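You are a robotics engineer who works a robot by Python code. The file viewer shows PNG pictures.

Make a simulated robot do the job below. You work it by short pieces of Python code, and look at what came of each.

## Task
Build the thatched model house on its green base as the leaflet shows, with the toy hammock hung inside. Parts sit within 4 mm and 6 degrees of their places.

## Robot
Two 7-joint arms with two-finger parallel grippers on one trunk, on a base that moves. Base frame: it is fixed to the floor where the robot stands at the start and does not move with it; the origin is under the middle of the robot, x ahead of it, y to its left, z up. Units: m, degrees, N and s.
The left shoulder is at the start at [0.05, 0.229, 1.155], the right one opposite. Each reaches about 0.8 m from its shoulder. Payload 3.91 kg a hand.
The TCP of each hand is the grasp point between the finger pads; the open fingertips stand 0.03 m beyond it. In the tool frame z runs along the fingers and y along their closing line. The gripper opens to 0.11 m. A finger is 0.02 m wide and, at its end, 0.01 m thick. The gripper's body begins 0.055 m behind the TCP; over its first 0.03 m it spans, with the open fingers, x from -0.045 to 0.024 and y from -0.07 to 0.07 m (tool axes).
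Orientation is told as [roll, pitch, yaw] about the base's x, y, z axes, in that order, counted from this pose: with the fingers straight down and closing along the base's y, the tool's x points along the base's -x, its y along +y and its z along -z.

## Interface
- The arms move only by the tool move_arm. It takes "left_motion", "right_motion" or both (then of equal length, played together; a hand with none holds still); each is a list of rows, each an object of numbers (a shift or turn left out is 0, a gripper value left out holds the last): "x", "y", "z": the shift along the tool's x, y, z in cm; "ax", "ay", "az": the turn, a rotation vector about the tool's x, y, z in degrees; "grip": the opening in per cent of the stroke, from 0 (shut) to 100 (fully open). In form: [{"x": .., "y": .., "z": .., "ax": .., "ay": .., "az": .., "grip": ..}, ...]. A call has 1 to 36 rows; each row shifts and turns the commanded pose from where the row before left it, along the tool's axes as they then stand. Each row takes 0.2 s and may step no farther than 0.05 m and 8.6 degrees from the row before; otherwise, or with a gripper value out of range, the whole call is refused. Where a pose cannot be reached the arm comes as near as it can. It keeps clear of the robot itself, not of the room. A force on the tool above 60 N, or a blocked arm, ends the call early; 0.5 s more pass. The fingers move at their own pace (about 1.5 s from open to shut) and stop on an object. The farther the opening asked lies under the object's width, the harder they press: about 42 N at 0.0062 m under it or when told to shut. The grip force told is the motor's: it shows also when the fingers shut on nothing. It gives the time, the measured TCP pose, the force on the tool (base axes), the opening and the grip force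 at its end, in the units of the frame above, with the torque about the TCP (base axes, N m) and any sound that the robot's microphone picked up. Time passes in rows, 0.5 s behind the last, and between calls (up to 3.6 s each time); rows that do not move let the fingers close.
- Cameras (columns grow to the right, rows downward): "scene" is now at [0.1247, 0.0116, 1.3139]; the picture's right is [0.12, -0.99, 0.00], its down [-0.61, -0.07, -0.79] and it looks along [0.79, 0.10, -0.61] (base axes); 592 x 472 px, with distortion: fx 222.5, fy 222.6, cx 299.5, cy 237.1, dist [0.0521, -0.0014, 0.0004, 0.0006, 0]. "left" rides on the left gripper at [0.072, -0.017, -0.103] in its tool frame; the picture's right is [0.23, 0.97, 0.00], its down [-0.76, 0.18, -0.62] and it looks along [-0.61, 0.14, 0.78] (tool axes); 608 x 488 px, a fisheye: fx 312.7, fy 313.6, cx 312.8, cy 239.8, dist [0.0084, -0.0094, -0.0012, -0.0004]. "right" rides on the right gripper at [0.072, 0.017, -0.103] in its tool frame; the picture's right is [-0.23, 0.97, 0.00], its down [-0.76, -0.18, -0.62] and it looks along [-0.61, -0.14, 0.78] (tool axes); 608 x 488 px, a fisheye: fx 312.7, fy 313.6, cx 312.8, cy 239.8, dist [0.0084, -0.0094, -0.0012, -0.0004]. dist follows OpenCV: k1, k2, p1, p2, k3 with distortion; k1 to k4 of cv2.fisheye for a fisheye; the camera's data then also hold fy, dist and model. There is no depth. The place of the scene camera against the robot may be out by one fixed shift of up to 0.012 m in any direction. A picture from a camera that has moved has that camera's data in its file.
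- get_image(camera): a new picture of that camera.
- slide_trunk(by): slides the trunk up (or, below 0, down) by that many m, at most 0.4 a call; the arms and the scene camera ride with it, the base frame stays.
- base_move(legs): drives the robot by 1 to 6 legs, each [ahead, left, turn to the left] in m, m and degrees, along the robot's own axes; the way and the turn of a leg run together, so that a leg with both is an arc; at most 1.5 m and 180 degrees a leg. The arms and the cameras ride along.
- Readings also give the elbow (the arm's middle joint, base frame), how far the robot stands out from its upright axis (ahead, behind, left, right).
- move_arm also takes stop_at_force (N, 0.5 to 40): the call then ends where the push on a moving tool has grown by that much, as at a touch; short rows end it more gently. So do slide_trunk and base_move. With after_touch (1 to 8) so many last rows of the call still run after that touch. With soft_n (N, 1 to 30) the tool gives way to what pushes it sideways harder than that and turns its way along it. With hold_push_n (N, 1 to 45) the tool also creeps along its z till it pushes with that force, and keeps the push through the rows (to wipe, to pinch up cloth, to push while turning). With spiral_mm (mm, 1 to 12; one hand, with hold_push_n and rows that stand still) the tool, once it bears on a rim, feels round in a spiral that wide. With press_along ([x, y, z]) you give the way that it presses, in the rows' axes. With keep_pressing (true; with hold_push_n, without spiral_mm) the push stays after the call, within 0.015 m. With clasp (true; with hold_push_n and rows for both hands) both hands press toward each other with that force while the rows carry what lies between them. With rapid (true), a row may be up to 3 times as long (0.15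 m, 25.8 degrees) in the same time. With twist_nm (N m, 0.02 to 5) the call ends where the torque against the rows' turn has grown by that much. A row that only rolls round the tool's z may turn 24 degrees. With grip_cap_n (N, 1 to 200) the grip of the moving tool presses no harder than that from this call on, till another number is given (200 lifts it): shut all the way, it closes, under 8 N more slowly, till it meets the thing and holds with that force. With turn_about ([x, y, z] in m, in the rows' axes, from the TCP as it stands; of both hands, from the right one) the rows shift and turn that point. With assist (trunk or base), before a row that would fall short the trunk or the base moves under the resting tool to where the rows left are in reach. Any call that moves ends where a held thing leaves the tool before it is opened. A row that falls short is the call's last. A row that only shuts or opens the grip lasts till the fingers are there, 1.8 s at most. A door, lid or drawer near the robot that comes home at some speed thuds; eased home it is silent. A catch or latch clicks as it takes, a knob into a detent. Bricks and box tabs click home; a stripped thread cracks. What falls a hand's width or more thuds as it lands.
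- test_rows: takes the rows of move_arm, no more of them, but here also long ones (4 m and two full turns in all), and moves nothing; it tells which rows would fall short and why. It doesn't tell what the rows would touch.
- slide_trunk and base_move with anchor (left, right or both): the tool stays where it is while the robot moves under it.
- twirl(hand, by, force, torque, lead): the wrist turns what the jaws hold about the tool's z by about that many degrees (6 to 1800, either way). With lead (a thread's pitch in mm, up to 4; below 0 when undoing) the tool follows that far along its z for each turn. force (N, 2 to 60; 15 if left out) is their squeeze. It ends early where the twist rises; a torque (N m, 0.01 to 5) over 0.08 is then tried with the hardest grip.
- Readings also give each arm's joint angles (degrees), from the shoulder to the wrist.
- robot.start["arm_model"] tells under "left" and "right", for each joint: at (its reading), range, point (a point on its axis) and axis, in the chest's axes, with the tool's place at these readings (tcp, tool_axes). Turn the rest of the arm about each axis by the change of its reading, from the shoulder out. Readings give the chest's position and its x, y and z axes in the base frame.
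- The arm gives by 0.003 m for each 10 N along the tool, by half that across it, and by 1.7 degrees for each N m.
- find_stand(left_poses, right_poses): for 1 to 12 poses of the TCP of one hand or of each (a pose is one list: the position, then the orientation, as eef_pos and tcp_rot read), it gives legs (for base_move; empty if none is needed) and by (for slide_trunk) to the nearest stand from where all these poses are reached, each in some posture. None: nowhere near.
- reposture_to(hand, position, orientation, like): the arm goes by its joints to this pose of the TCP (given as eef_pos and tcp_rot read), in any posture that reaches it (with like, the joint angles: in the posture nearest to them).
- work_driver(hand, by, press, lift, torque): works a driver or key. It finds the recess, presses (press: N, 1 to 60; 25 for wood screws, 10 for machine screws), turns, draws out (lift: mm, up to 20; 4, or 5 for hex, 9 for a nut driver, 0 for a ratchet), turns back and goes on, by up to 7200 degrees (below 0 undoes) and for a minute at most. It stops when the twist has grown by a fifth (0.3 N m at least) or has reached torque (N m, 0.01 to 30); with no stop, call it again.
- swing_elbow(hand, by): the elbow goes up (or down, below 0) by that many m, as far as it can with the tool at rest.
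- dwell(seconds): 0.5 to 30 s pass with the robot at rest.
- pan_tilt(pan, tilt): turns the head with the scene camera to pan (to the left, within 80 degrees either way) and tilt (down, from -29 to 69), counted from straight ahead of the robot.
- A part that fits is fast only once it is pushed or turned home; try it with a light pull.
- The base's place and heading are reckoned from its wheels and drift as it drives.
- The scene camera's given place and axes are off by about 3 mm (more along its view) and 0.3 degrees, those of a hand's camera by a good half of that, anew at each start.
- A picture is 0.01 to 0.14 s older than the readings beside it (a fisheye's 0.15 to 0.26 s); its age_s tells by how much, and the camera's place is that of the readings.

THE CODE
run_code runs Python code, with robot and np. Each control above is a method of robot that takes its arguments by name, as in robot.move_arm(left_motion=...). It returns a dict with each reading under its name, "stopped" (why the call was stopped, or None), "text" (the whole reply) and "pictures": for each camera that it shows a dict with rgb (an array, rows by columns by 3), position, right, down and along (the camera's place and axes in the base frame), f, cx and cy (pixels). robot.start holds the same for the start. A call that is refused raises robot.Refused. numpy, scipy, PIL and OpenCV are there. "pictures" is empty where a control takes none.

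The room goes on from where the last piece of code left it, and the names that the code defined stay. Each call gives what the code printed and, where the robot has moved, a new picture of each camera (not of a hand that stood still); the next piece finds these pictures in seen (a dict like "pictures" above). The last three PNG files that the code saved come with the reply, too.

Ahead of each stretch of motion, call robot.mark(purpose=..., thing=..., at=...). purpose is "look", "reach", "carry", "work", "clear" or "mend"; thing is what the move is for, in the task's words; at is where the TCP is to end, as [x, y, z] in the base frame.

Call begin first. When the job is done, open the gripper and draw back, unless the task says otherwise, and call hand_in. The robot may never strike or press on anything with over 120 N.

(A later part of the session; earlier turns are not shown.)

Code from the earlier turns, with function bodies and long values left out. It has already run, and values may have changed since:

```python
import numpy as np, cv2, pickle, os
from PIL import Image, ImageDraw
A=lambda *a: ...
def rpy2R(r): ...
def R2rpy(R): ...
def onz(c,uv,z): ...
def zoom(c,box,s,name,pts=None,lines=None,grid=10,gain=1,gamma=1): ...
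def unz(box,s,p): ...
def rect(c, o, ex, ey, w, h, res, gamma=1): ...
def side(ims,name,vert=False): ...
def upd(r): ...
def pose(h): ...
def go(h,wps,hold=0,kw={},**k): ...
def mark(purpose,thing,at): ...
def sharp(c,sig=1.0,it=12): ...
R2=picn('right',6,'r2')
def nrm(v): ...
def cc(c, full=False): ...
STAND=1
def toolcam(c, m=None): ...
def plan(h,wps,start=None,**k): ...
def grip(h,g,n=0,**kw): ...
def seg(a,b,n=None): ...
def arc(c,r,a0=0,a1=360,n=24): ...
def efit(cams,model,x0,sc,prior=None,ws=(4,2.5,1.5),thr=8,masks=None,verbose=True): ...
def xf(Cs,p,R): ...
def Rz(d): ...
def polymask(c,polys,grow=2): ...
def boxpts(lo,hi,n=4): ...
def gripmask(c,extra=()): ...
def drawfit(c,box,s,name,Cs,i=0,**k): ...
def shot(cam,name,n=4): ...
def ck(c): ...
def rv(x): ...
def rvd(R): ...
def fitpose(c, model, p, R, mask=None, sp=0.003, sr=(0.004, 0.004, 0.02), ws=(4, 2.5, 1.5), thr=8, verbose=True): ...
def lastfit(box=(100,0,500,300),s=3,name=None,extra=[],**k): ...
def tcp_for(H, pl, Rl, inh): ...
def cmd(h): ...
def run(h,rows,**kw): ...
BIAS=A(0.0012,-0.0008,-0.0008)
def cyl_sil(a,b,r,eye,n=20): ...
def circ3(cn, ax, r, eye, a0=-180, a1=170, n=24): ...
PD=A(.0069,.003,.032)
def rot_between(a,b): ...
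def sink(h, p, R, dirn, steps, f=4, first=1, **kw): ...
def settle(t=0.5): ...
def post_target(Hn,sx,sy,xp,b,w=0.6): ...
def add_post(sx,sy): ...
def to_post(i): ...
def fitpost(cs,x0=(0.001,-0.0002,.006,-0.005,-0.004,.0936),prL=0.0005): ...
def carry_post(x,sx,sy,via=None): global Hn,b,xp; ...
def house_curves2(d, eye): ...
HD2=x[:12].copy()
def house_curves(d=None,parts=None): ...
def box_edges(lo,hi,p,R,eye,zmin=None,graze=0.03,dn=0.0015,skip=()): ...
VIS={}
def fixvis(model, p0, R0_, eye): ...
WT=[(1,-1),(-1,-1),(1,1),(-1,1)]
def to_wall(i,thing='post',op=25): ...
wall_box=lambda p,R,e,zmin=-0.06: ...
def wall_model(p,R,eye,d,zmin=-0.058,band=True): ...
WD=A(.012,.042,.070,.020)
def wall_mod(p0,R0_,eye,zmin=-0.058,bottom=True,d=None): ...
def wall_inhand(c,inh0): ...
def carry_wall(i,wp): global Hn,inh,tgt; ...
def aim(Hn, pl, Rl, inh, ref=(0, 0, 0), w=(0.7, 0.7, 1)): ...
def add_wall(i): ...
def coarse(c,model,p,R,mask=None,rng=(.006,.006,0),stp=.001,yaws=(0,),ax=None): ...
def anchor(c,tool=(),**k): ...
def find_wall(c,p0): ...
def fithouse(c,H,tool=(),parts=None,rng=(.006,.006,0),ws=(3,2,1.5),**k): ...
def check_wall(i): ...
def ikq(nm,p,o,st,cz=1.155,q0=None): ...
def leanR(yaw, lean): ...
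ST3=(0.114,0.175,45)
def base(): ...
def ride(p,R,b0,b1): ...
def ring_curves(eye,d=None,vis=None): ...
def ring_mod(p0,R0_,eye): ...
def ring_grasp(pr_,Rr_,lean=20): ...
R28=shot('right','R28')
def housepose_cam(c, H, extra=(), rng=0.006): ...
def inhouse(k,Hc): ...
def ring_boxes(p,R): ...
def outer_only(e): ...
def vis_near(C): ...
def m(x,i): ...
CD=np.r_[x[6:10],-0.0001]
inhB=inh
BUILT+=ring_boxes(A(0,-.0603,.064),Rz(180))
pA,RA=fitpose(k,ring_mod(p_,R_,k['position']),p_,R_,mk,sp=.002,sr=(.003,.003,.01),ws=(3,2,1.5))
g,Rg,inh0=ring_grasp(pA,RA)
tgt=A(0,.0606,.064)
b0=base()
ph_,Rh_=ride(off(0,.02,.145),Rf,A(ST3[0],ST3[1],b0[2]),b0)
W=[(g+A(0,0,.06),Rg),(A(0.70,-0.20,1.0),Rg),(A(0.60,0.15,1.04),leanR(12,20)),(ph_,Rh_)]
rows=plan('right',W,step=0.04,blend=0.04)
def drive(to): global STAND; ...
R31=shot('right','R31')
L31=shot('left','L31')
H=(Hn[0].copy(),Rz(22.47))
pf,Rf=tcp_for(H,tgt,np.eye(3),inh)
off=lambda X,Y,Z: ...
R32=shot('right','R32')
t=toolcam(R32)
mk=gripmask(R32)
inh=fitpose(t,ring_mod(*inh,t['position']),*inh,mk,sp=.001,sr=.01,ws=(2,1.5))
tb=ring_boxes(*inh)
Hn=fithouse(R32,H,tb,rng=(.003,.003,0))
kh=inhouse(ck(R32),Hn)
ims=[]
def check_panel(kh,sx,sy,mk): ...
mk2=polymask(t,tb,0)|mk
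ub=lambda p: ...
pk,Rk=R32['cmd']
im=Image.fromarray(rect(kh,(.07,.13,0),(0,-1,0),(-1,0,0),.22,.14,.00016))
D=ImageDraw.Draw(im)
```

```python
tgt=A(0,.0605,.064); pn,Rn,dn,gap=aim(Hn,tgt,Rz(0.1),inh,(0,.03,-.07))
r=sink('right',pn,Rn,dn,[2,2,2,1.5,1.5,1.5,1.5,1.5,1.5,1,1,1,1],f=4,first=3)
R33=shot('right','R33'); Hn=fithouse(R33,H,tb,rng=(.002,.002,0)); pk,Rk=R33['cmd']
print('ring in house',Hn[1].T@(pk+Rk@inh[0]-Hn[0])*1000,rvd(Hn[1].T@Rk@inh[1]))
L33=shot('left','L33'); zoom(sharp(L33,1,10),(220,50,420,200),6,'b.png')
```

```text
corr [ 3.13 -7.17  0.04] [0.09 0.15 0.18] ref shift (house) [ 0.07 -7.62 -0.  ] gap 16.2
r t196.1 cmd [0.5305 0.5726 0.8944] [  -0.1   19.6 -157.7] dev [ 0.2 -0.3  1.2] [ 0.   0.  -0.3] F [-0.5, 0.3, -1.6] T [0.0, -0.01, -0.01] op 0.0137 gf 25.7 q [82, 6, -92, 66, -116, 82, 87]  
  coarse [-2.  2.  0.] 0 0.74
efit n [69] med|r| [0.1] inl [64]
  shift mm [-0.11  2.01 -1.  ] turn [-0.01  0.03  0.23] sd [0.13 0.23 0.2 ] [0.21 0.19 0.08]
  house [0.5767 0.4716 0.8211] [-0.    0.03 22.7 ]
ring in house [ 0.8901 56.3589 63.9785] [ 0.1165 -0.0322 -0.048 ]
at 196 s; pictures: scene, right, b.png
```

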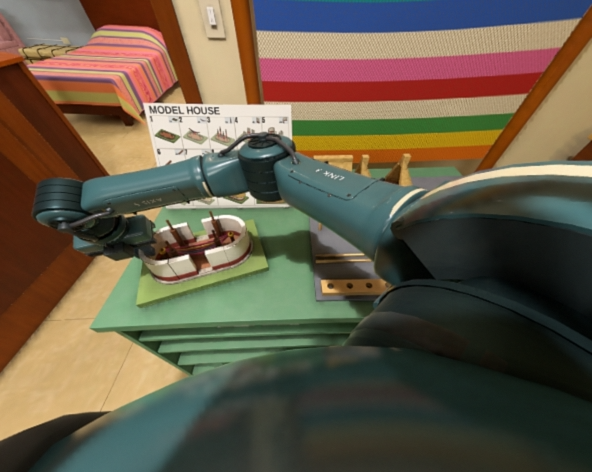

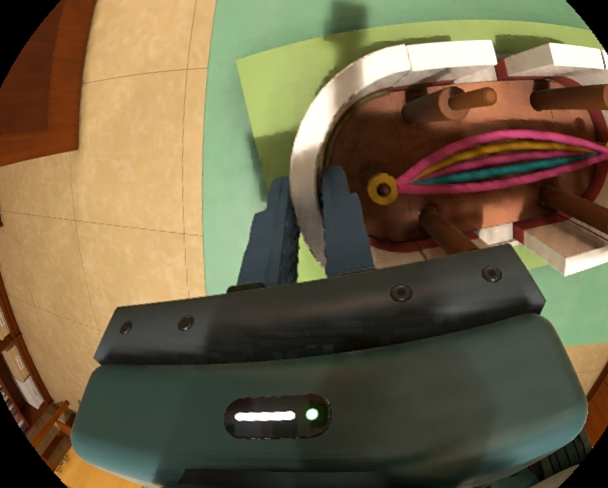

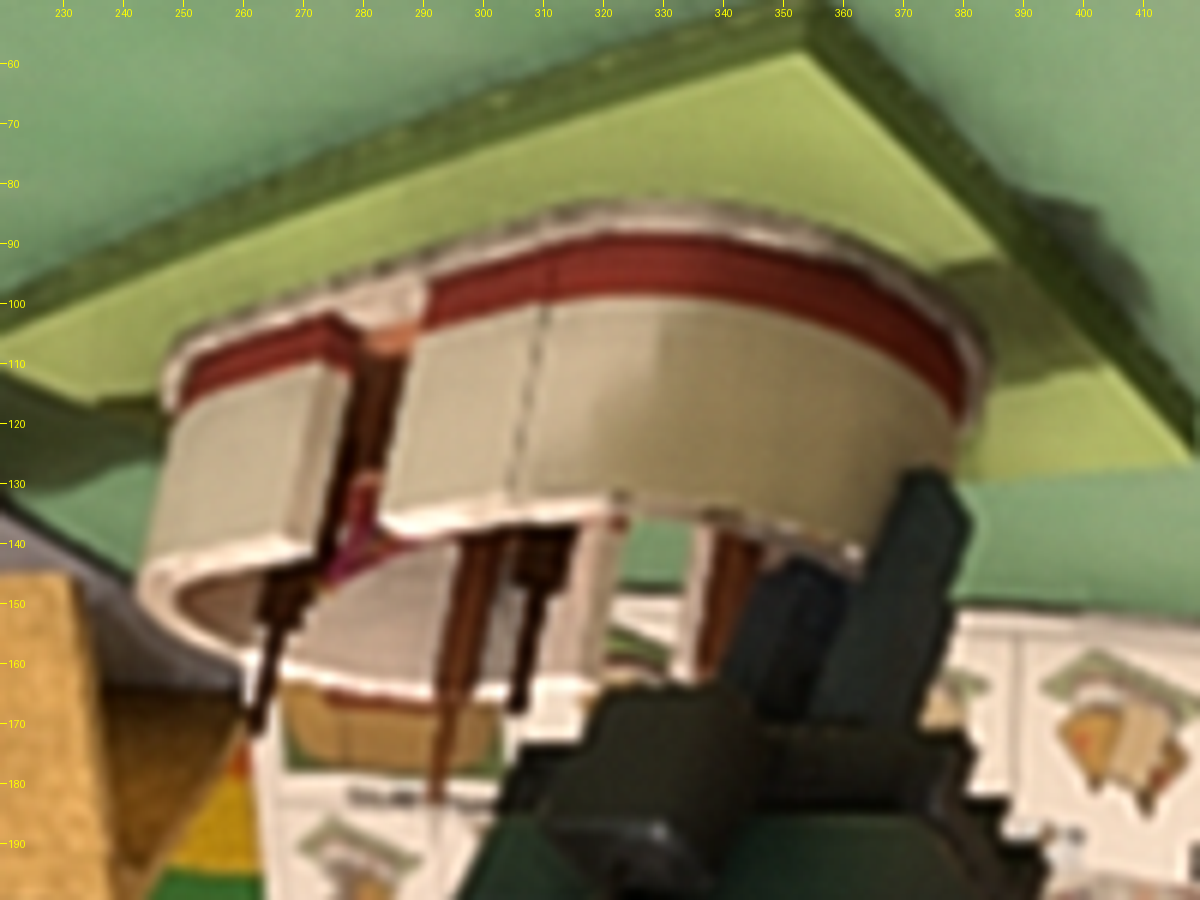

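```python
p,R=cmd('right'); r=sink('right',p,R,(0,0,-1),[1,1,1,1],f=3)
R34=shot('right','R34')
BUILT+=ring_boxes(A(0,.0605,.064),np.eye(3))
H=(A(0.5789,0.468,0.8232),Rz(22.5))
c2=cc(R2,True)
for nm,ps_,z in [('cross1',[(813,419),(1131,438)],0.822),('cross2',[(765,648),(1023,828)],0.818),('long1',[(408,339),(207,641)],0.818),('long2',[(533,162),(1056,134)],0.816),('truss1',[(841,970),(1119,1004)],0.814),('truss2',[(424,914),(638,942)],0.814),('ridge',[(52,902),(300,1095)],0.816),('cap',[(445,1180),(1008,1270)],0.826)]:
    X=[onz(c2,unz((0,0),6,q),z) for q in ps_]; d=X[1]-X[0]; print(nm,((X[0]+X[1])/2).round(4),'len %.4f'%np.linalg.norm(d),'dir %.1f'%np.degrees(np.arctan2(d[1],d[0])))
```

```text
stop; left to go [ 0.  0. -4.]
r t197.2 cmd [0.5305 0.5726 0.8944] [  -0.1   19.6 -157.7] dev [ 1.1 -1.2  0.9] [ 0.1 -0.1 -0.4] F [-0.1, -0.3, 0.3] T [0.02, 0.02, 0.0] op 0.0137 gf 25.5 q [82, 6, -93, 67, -116, 82, 87] STOP stopped in row 3 (right hand): the force on the tool changed by as much as was asked; the commanded pose now l 
cross1 [ 0.5278 -0.1123  0.822 ] len 0.0679 dir 94.5
cross2 [ 0.595  -0.1233  0.818 ] len 0.0698 dir 65.6
long1 [ 0.5585 -0.293   0.818 ] len 0.1026 dir -42.8
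long2 [ 0.4765 -0.1676  0.816 ] len 0.1216 dir 95.4
truss1 [ 0.6503 -0.1013  0.814 ] len 0.0679 dir 95.7
truss2 [ 0.6596 -0.2245  0.814 ] len 0.0676 dir 93.6
ridge [ 0.7009 -0.3628  0.816 ] len 0.1104 dir 66.6
cap [ 0.7221 -0.1687  0.826 ] len 0.1665 dir 95.4
at 197 s; pictures: scene
```

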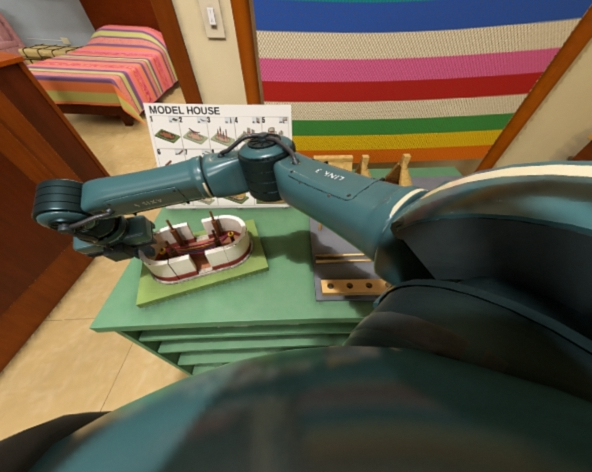

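```python
p,R=cmd('right'); mark('clear','curved wall',p+A(0,0,.08)); grip('right',21)
b1=A(0.528,-0.112,0.822); Rg=rpy2R((0,0,-85.5)); mark('reach','cross beam',b1+A(0,0,.018))
W=[(p-R[:,2]*0.035+A(0,0,.055),R),(A(0.55,0.33,1.0),(0,8,-140),33),(A(0.535,-0.02,0.95),Rg),(b1+A(0,0,.062),Rg)]
rows=plan('right',W,step=0.042,blend=0.04); print(robot.test_rows(right_motion=rows)['text'])
run('right',rows+[{}]*3)
R35=shot('right','R35'); L35=shot('left','L35'); S35=shot('scene','S35')
zoom(R35,(130,0,560,300),3.5,'a.png',grid=20)
```

```text
r t198.1 cmd [0.5305 0.5726 0.8944] [  -0.1   19.6 -157.7] dev [ 1.2 -1.3  0.8] [ 0.1 -0.1 -0.4] F [-0.1, -0.1, 0.4] T [0.04, -0.05, 0.0] op 0.0236 gf 0.0 q [82, 6, -93, 67, -116, 82, 87]  
right hand would fall short: row 15, 16, 17, 18 (row 15: joint 4 at its end (1 is at the shoulder); short by 0.042 m and 6.0 degrees; another posture of the arm reaches the last pose; with assist the robot looks for a place from which the rows are in reach)
r t201.4 cmd [ 0.528 -0.112  0.884] [  0.   -0.  -85.5] dev [ 13.3 195.3  81. ] [  2.   -0.8 -15.8] F [0.3, -0.1, 0.1] T [0.02, -0.01, 0.0] op 0.0366 gf 0.1 q [82, 107, -83, 144, -90, 86, 3]  ['right hand out of reach, approached as far as the arm can: row 15 (row 15: joint 4 at its end (1 is at the shoulder); short by 0.044 m and 6.0 degrees)']
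(resync right [ 13.3 195.3  81. ] )
at 201 s; pictures: scene, right, a.png
```

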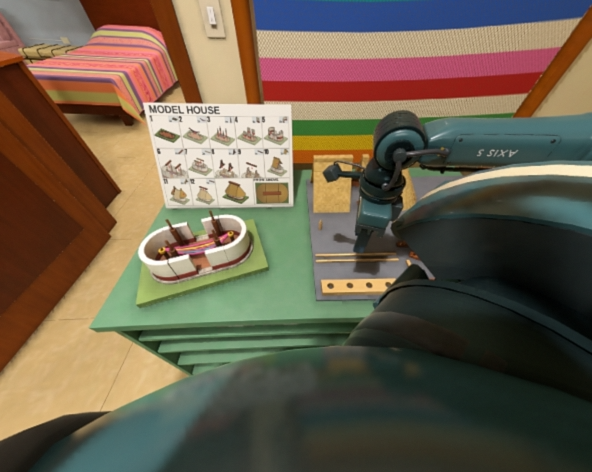

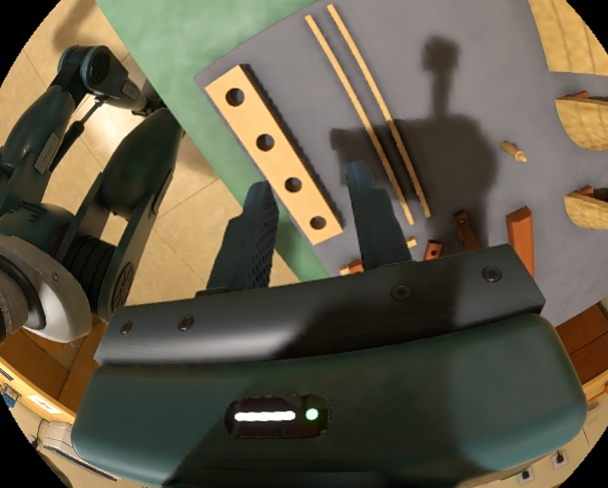

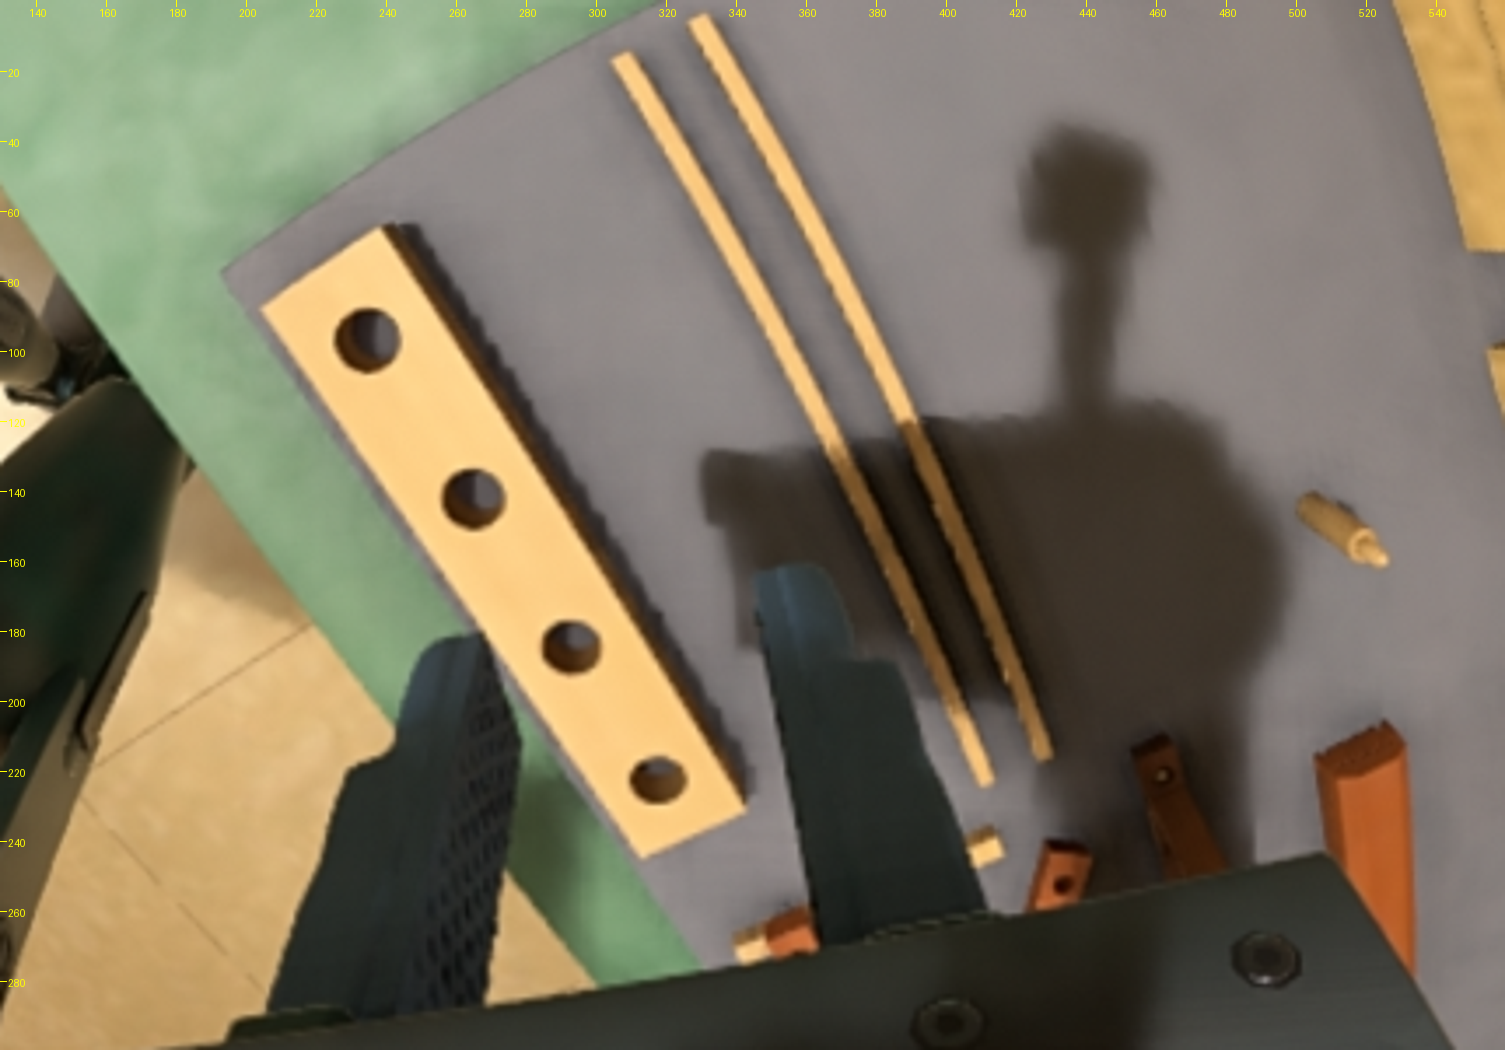

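```python
def fly(W,hold=3,h='right',**k):
    k.setdefault('step',0.042); rows=plan(h,W,**k); t=robot.test_rows(**{h+'_motion':rows[:36]})['text']
    assert t.startswith('every row'),t
    rows+=[{}]*hold
    while len(rows)>36: run(h,rows[:36]); rows=rows[36:]
    r=run(h,rows); assert 'out of reach' not in r['text']; return r
BIAS[:]=0
fly([(A(0.562,0.02,0.945),(0,0,-95)),(b1+A(0,0,.062),Rg)],blend=0.04)
R35=shot('right','R35'); L35=shot('left','L35'); S35=shot('scene','S35')
zoom(R35,(130,0,560,300),3.5,'a.png',grid=20)
```

```text
r t203.5 cmd [ 0.528 -0.112  0.884] [  0.    0.  -85.5] dev [0.9 0.8 1.3] [ 0.5  0.2 -0.4] F [-0.1, -0.9, -0.4] T [0.0, -0.02, -0.02] op 0.0366 gf 0.2 q [77, 141, -106, 133, -99, 65, -58]
at 204 s; pictures: scene, right, a.png
```

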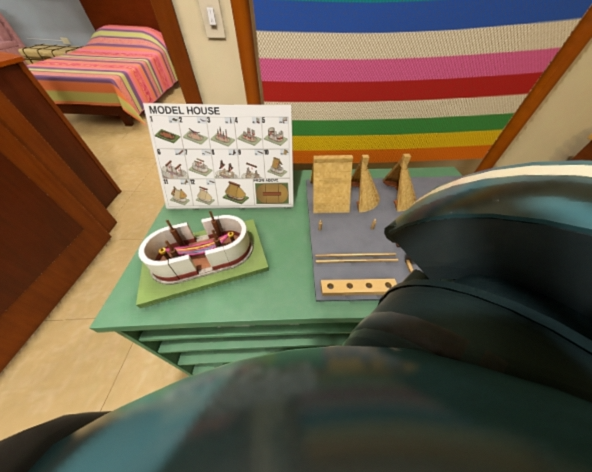

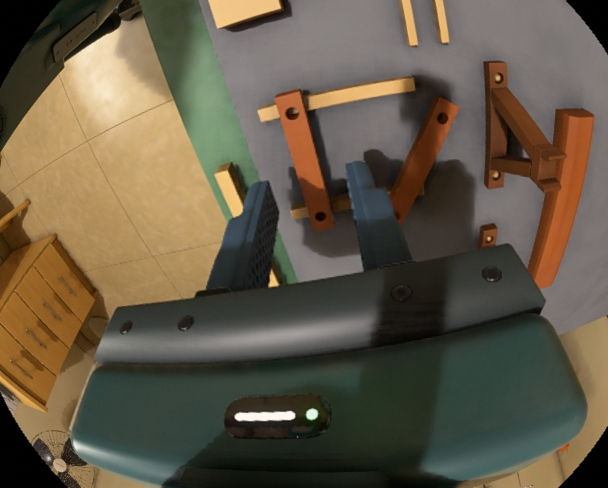

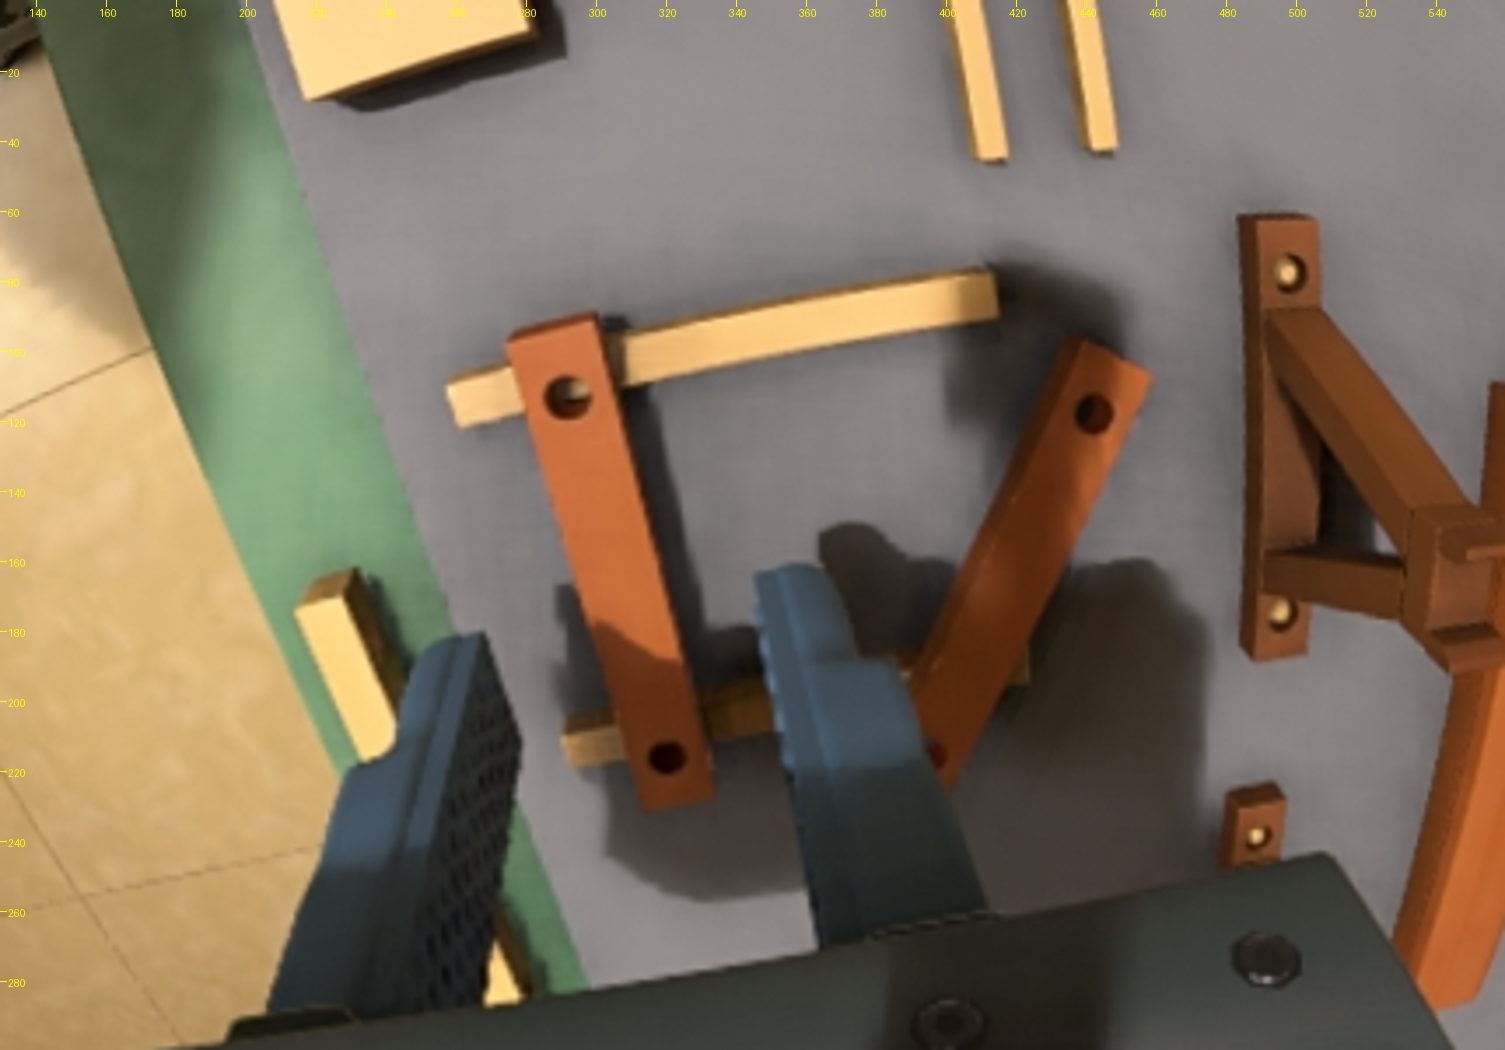

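```python
def beam_curves(eye,d,vis=None):
    L,w,t,hr,hs=d; VIS['eye']=eye if vis is None else vis; VIS['n']=16
    C=box_edges((-L/2,-w/2,-t),(L/2,w/2,0),np.zeros(3),np.eye(3),eye,graze=0.06); VIS.clear()
    C=[c_ if np.linalg.norm(c_[0]-c_[-1])>.02 else c_[::3] for c_ in C]
    C=[seg(c_[0],c_[-1],40) if np.linalg.norm(c_[0]-c_[-1])>.05 else c_ for c_ in C]
    return C+[arc((s*hs/2,0,0),hr,0,345,24) for s in(-1,1)]
BD=A(.09,.014,.008,.0036,.068)
def beam_mod(p0,R0_,eye,d): return fixvis(lambda p,R,e: beam_curves(e,d),p0,R0_,eye)
k=ck(R35); mk=gripmask(R35)
X=[onz(k,unz((130,0),3.5,q),0.821) for q in[(668,757),(568,396)]]; d=X[1]-X[0]; p0=(X[0]+X[1])/2; R0b=Rz(np.degrees(np.arctan2(d[1],d[0]))); print(p0,np.linalg.norm(d))
v=R0b.T@(k['position']-p0)
def m(x,i): return xf(beam_curves(v,np.r_[x[6:10],.068]),p0+x[:3],rv(x[3:6])@R0b)
pr=A(.002,.002,.003,.004,.004,.02,.002,.002,.002,.0005)
x=efit([k],m,np.r_[np.zeros(6),BD[:4]],pr,prior=pr,masks=[mk],ws=(3,2,1.5)); print(p0+x[:3],rvd(rv(x[3:6])@R0b),x[6:]*1000,efit.sd*1000)
BD=np.r_[x[6:10],.068]; bp=(p0+x[:3],rv(x[3:6])@R0b); drawfit(k,(260,75,350,245),7,'a.png',m(x,0))
# posts in the house
def hcam(n,tool=(),rng=(.003,.003,0),H_=None):
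    c=PICS[n]; Hc=fithouse(c,H_ or H,tool,rng=rng,verbose=False); return inhouse(ck(c),Hc)
Hold=(A(0.578,0.4692,0.824),Rz(22.4))
B_all=list(BUILT); BUILT[:]=B_all[:-24]
K21=hcam('R21',H_=Hold); BUILT[:]=B_all[:-24]
K28=inhouse(ck(R28),fithouse(R28,(A(0.5768,0.4681,0.8222),Rz(22.5)),ring_boxes(*inhB),rng=(.001,.001,0),verbose=False))
BUILT[:]=B_all[:-12]; K31=hcam('R31',tb,(.001,.001,0),(A(0.5788,0.4676,0.8221),Rz(22.47))); K32=kh
BUILT[:]=B_all
KS=[K21,K28,K31,K32]; ims=[]
POST={}
for sx in(1,-1):
  for sy in(1,-1):
    def m(x,i):
        b=A(sx*.034,sy*.048,-.012); ax=nrm((x[0],x[1],1)); sh=b+ax*(x[2]+.012); e=KS[i]['position']
        return cyl_sil(sh-ax*.002,sh-ax*.04,PD[0],e,12)+[circ3(sh,ax,PD[0],e,-120,120,14)]+cyl_sil(sh+ax*.006,sh+ax*(x[3]-.004),PD[1],e,12)+[circ3(sh+ax*(x[3]-.001),ax,PD[1]*.85,e,120,240,6)]
    pr=A(.01,.01,.001,.001); x=efit(KS,m,A(0,0,.0725,.032),pr,prior=pr,masks=[gripmask(PICS[n]) for n in('R21','R28','R31','R32')],ws=(3,2,1.5),thr=5)
    POST[sx,sy]=x; print(sx,sy,(x*1000).round(1),'tip',((A(sx*.034,sy*.048,-.012)+nrm((x[0],x[1],1))*(x[2]+x[3]+.012))*1000).round(1))
```

```text
[ 0.5255 -0.1162  0.821 ] 0.0694259838083188
efit n [150] med|r| [0.09] inl [150]
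[ 0.5256 -0.115   0.824 ] [-0.0261  0.0409 94.8179] [89.4961 13.7981  1.0981  3.4991] [0.0565 0.1997 0.4753 3.8811 3.9782 1.3084 0.2742 0.0833 0.6478 0.0535]
  coarse [ 1. -1.  0.] 0 1.41
  house [0.5794 0.4677 0.8232] [ 0.   -0.03 22.82]
  coarse [0. 0. 0.] 0 0.89
  house [0.5769 0.4682 0.8219] [ 0.05  0.04 22.52]
  coarse [-1.  1.  0.] 0 1.26
  house [0.5788 0.4676 0.8222] [ 0.12  0.04 22.46]
efit n [45, 52, 18, 30] med|r| [0.2, 0.26, 0.16, 0.69] inl [43, 47, 14, 15]
1 1 [ 7.   8.7 74.2 32.1] tip [ 34.8  49.  106.3]
efit n [43, 55, 46, 24] med|r| [0.24, 0.2, 0.28, 0.77] inl [42, 54, 45, 11]
1 -1 [ 4.4  8.8 74.4 32. ] tip [ 34.5 -47.  106.4]
efit n [41, 50, 43, 13] med|r| [0.23, 0.23, 0.27, 0.55] inl [41, 50, 38, 8]
-1 1 [-3.1  3.8 74.3 31.9] tip [-34.4  48.4 106.2]
efit n [0, 17, 49, 17] med|r| [None, 0.15, 0.18, 0.87] inl [0, 17, 48, 6]
-1 -1 [ 4.  10.  74.7 32.5] tip [-33.5 -46.8 107.2]
at 204 s; pictures: a.png
```

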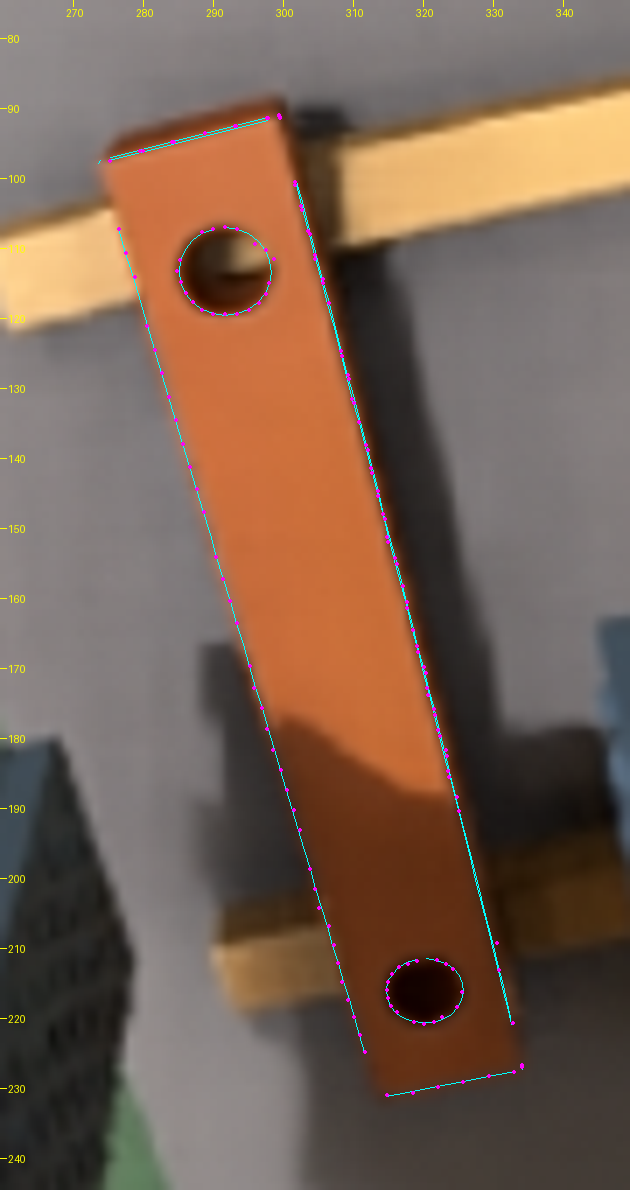

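```python
BD[2]=.0095
def beam_top(d): 
    L,w,t,hr,hs=d
    return [seg((-L*.47,s*w/2,0),(L*.47,s*w/2,0),40) for s in(-1,1)]+[seg((s*L/2,-w*.4,0),(s*L/2,w*.4,0),7) for s in(-1,1)]+[arc((s*hs/2,0,0),hr,0,345,24) for s in(-1,1)]
def top_mod(d): C=beam_top(d); return lambda p,R,e: xf(C,p,R)
Rbt=np.diag([1.,-1,-1])   # beam in the tool: length along the tool's x
def beam_grasp(bp,depth=.019):
    Rg=bp[1]@Rbt.T; return bp[0]-Rg[:,2]*depth,Rg,(A(0,0,depth),Rbt)
def beam_inhand(c,inh0,d,**k):
    t=toolcam(c); mk=gripmask(c); mk[236:279,303:323]=False
    r=fitpose(t,top_mod(d),*inh0,mk,sp=(.002,.0004,.002),sr=(.005,.01,.004),ws=(4,2.5,1.5,1.2),thr=5); print('  in hand',(r[0]*1000).round(2)); return r
g,Rg,inh0=beam_grasp((bp[0],Rz(94.82))); print(g,R2rpy(Rg))
go('right',[(g,Rg,26)],step=0.015)
grip('right',0,grip_cap_n=30)
def pin(sx,sy,z):
    x=POST[sx,sy]; ax=nrm((x[0],x[1],1)); return A(sx*.034,sy*.048,-.012)+ax/ax[2]*(z+.012)
tgt=A(0,-.048,.0744+.0095); Rl=Rz(0); pf,Rf=tcp_for(H,tgt,Rl,inh0); print(pf,R2rpy(Rf)); mark('carry','cross beam',pf)
off=lambda X,Y,Z: pf+H[1]@A(X,Y,Z)
fly([(g+A(0,0,.04),Rg),(A(0.60,0.03,0.94),(0,0,-105)),(off(0,-.07,.06),Rf),(off(0,0,.055),Rf),(off(0,0,.038),Rf)],blend=0.03)
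R36=shot('right','R36'); L36=shot('left','L36'); S36=shot('scene','S36')
inh=beam_inhand(R36,inh0,BD); lastfit((100,0,500,300),3.7,'a.png')
```

```text
[ 0.5256 -0.115   0.843 ] [  0.     0.   -85.18]
r t204.7 cmd [ 0.5256 -0.115   0.843 ] [  0.    0.  -85.2] dev [ 0.6  0.8 -1.4] [ 0.5  0.1 -0.3] F [-0.9, 0.7, 0.7] T [0.0, 0.0, 0.02] op 0.0287 gf 0.0 q [75, 136, -115, 130, -105, 56, -55]  
r t206.2 cmd [ 0.5256 -0.115   0.843 ] [  0.    0.  -85.2] dev [0.3 2.4 0.6] [0.4 0.1 0.1] F [-0.6, 0.5, 0.8] T [0.01, -0.01, 0.01] op 0.013 gf 25.2 q [75, 136, -115, 130, -105, 56, -55]  
[0.5973 0.4237 0.9261] [   0.     0.  -157.5]
r t210.3 cmd [0.5973 0.4237 0.9641] [   0.     0.  -157.5] dev [ 3.1 -0.7  1.7] [0.5 0.2 0.2] F [-0.3, 0.3, -0.8] T [0.0, 0.02, 0.01] op 0.013 gf 25.0 q [84, 34, -81, 86, -95, 95, 74]  
efit n [51] med|r| [0.13] inl [51]
  shift mm [-0.23 -0.16  0.42] turn [-0.01 -0.25  0.16] sd [0.19 0.09 0.46] [0.29 0.39 0.09]
  in hand [-0.23 -0.16 19.42]
at 210 s; pictures: scene, right, a.png
```

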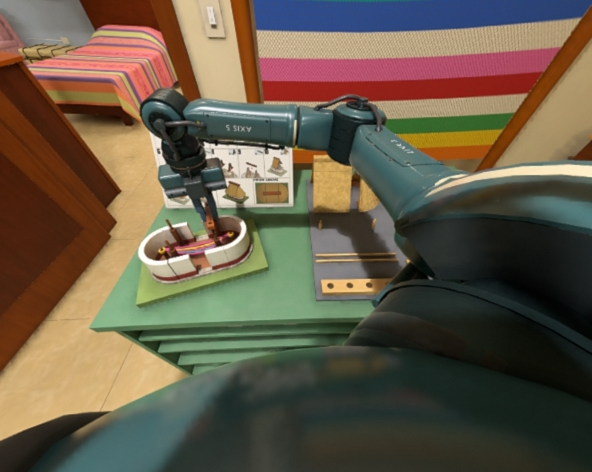

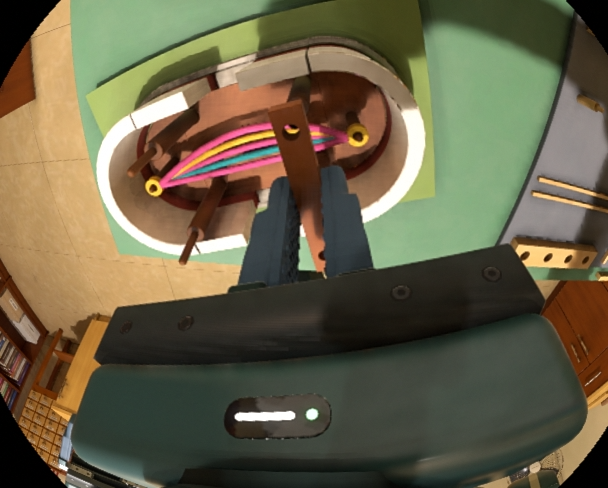

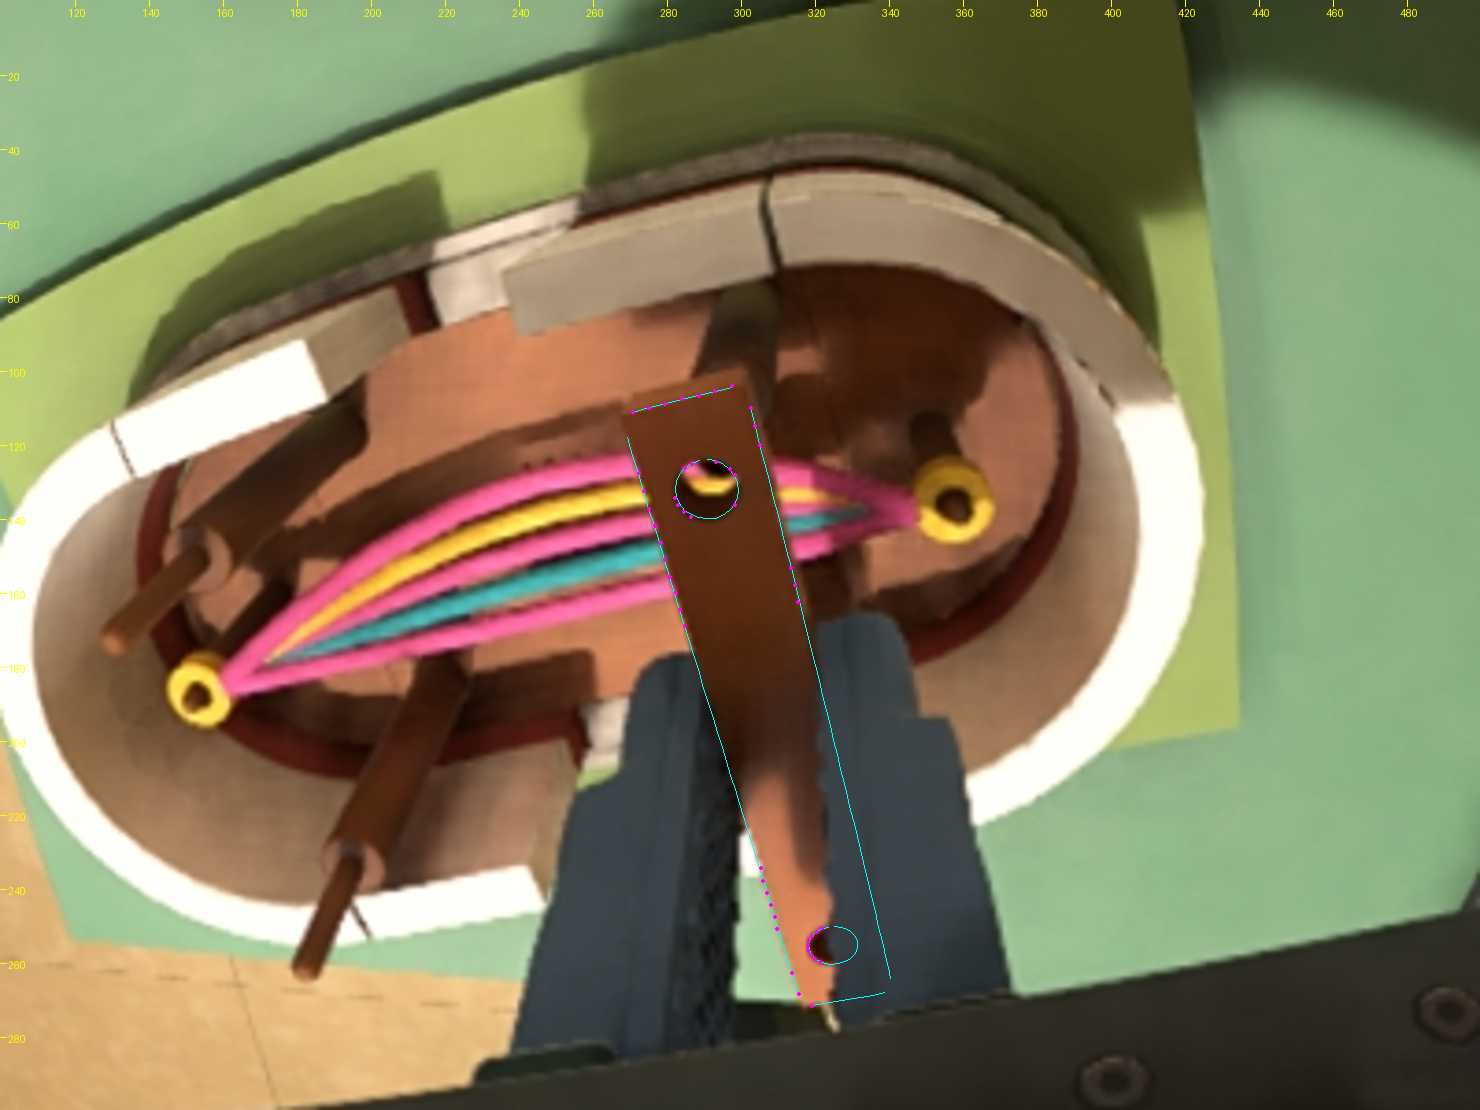

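```python
lib7=r'''
from scipy.spatial import ConvexHull
def hull(P_): 
    e=ConvexHull(A(P_)).equations; return np.unique(e.round(6),axis=0)
def occluded(X,eye,hulls,eps=0.0025,grow=0.0):
    d=eye-X; L=np.linalg.norm(d,axis=1); d=d/L[:,None]; occ=np.zeros(len(X),bool)
    for E in hulls:
        n=E[:,:3]; s=X@n.T+E[:,3]-grow; v=d@n.T
        with np.errstate(divide='ignore',invalid='ignore'): t=-s/v
        t0=np.where(v<-1e-9,t,-1e9).max(1); t1=np.where(v>1e-9,t,1e9).min(1); par=((np.abs(v)<=1e-9)&(s>0)).any(1)
        occ|=(np.minimum(t1,L)>np.maximum(t0,eps)+0.0003)&~par
    return occ
def visible(Cs,eye,hulls,**k):
    out=[]
    for k_ in Cs:
        C,col=k_ if isinstance(k_,tuple) else (k_,None); ok=~occluded(C,eye,hulls,**k)
        ok2=ok.copy(); ok2[1:]&=ok[:-1]; ok2[:-1]&=ok[1:]; idx=np.where(ok2)[0]
        for r in np.split(idx,np.where(np.diff(idx)>1)[0]+1):
            if len(r)>=2: out.append((C[r],col) if col is not None else C[r])
    return out
def prism(a,b,r,n=12):
    ax=nrm(A(b)-A(a)); e=nrm(np.cross(ax,(1,.3,.2))); f=np.cross(ax,e); t=np.arange(n)*2*np.pi/n; o=r*(np.cos(t)[:,None]*e+np.sin(t)[:,None]*f); return np.vstack([a+o,b+o])
YEL=(0.5,0.5,-1)
def base_edges():
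    bw,bl,zb=HD2[8],HD2[9],HD2[7]; P_=[(bw,-bl,zb),(bw,bl,zb),(-bw,bl,zb),(-bw,-bl,zb)]
    return [(seg(P_[i],P_[(i+1)%4],70 if i%2==0 else 45)[1:-1],YEL) for i in range(4)]
def scene_curves(eye):
    C=base_edges()
    for nm,it in ITEMS.items():
        if 'f' in it: C+=xf(it['f'](it['R'].T@(eye-it['p'])),it['p'],it['R'])
    return C
def scene_hulls(skip=()):
    return [hull(s@it['R'].T+it['p']) for nm,it in ITEMS.items() if nm not in skip for s in it['s']]
def loc(c,H0,held=(),rng=(.005,.005,0),ws=(2.5,1.5,1.2),k=None,sp=.003,verbose=True,thr=6):
    k=k or (ck(c) if 'cmd' in c and c['cam']=='right' else cc(c)); mk=None if c['cam']=='scene' else gripmask(c)
    if len(held): m2=polymask(k,held,2); mk=m2 if mk is None else mk|m2
    hs=scene_hulls(); p,R=H0
    for it in range(2):
        e=R.T@(k['position']-p); C0=visible(scene_curves(e),e,hs); md=lambda p,R,e: xf(C0,p,R)
        if it==0 and max(rng)>0: p,R=coarse(k,md,p,R,mk,rng)
        else: p,R=fitpose(k,md,p,R,mk,sp=sp,sr=(.004,.004,.01),ws=ws,thr=thr,verbose=verbose); break
    if verbose: print('  house',p.round(4),rvd(R).round(2))
    loc.k=inhouse(k,(p,R)); loc.mask=mk; return p,R
'''
open('lib7.py','w').write(lib7); exec(lib7)
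ITEMS={}
def post_item(sx,sy):
    x=POST[sx,sy]; b=A(sx*.034,sy*.048,-.012); ax=nrm((x[0],x[1],1)); sh=A(0,0,.0864); R=rot_between((0,0,1),ax); z=A(0,0,1)
    def f(e): return cyl_sil(sh-z*.002,sh-z*.06,PD[0],e,20)+[circ3(sh,z,PD[0],e,-120,120,14)]+cyl_sil(sh+z*.004,sh+z*.028,PD[1],e,14)+[circ3(sh+z*.031,z,PD[1]*.85,e,120,240,6)]
    return dict(p=b,R=R,f=f,s=[prism(A(0,0,0),sh,PD[0]-.0003),prism(sh,sh+z*.032,PD[1]-.0002)])
for sx,sy in POST: ITEMS['post%d%d'%(sx,sy)]=post_item(sx,sy)
def wtop(e): return box_edges((-.006,-.021,-.07),(.006,.021,0),np.zeros(3),np.eye(3),e,-.04,skip=[(0,0,0),(0,1,0),(1,0,0),(1,1,0)])
for sx,sy in WT: ITEMS['wall%d%d'%(sx,sy)]=dict(p=A(sx*.0561,sy*.038,.064),R=np.eye(3),f=wtop,s=[boxpts((-.006,-.021,-.07),(.006,.021,0),2)])
for sy in(1,-1): ITEMS['ring%d'%sy]=dict(p=A(0,sy*.0604,.064),R=Rz(0 if sy>0 else 180),f=lambda e:[arc((0,0,0),CD[0],3,177,70),arc((0,0,0),CD[1],3,177,70)],s=[np.vstack([arc((0,0,z),r,a,a+15,2) for z in(0,-.07) for r in(.0509,.0617)]) for a in range(0,180,15)])
ITEMS['ham']=dict(p=np.zeros(3),R=np.eye(3),s=B_all[:16])
pk,Rk=R36['cmd']; held=[xf([boxpts((-.045,-.007,-.01),(.045,.007,0))],pk+Rk@inh[0],Rk@inh[1])[0]]
Hn=loc(R36,H,held); lastfit((60,0,460,290),3.7,'a.png')
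```

```text
coarse [-2. -1.  0.] 0 2.61
efit n [310] med|r| [0.17] inl [289]
  shift mm [-0.4   0.06 -0.56] turn [ 0.16  0.05 -0.18] sd [0.06 0.05 0.12] [0.05 0.06 0.03]
  house [0.5765 0.4671 0.8226] [ 0.17  0.01 22.32]
at 210 s; pictures: a.png
```

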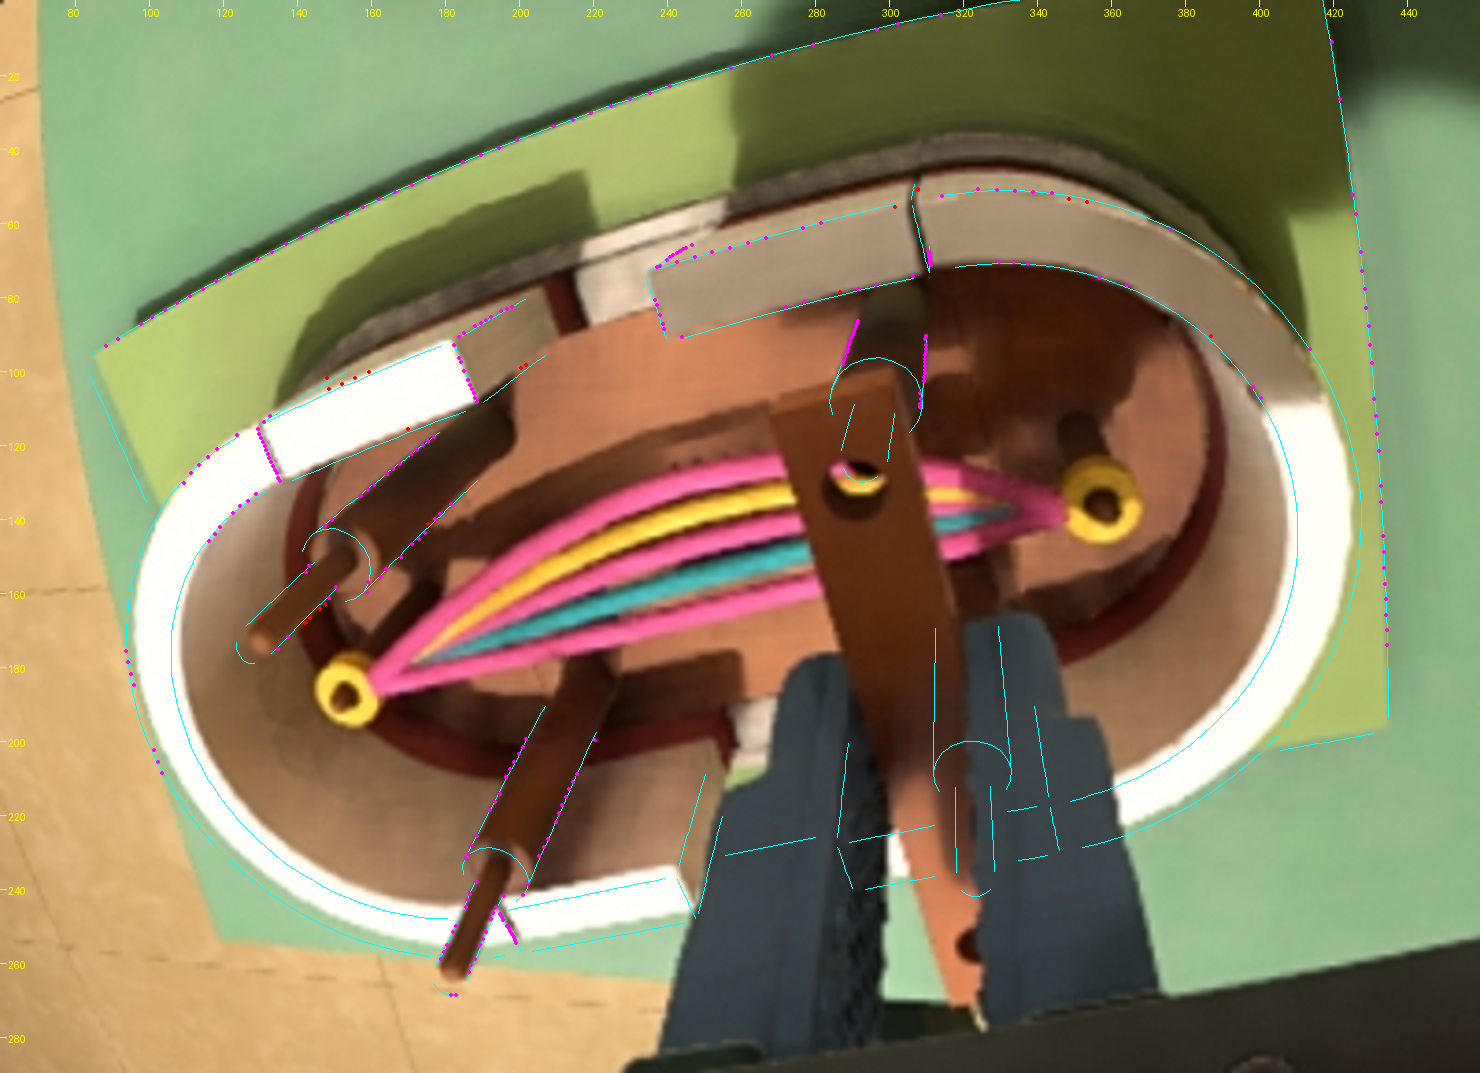

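```python
Hn=loc(R36,H,held,rng=(.005,.005,.006),ws=(3,2,1.5,1.2)); lastfit((60,0,460,290),3.7,'a.png')
```

```text
coarse [-3. -1. -4.] 0 3.33
efit n [429] med|r| [0.22] inl [412]
  shift mm [ 0.54  0.43 -0.66] turn [ 0.09 -0.2  -0.3 ] sd [0.05 0.05 0.08] [0.06 0.05 0.03]
  house [0.5764 0.4674 0.8185] [ 0.05 -0.22 22.2 ]
at 210 s; pictures: a.png
```

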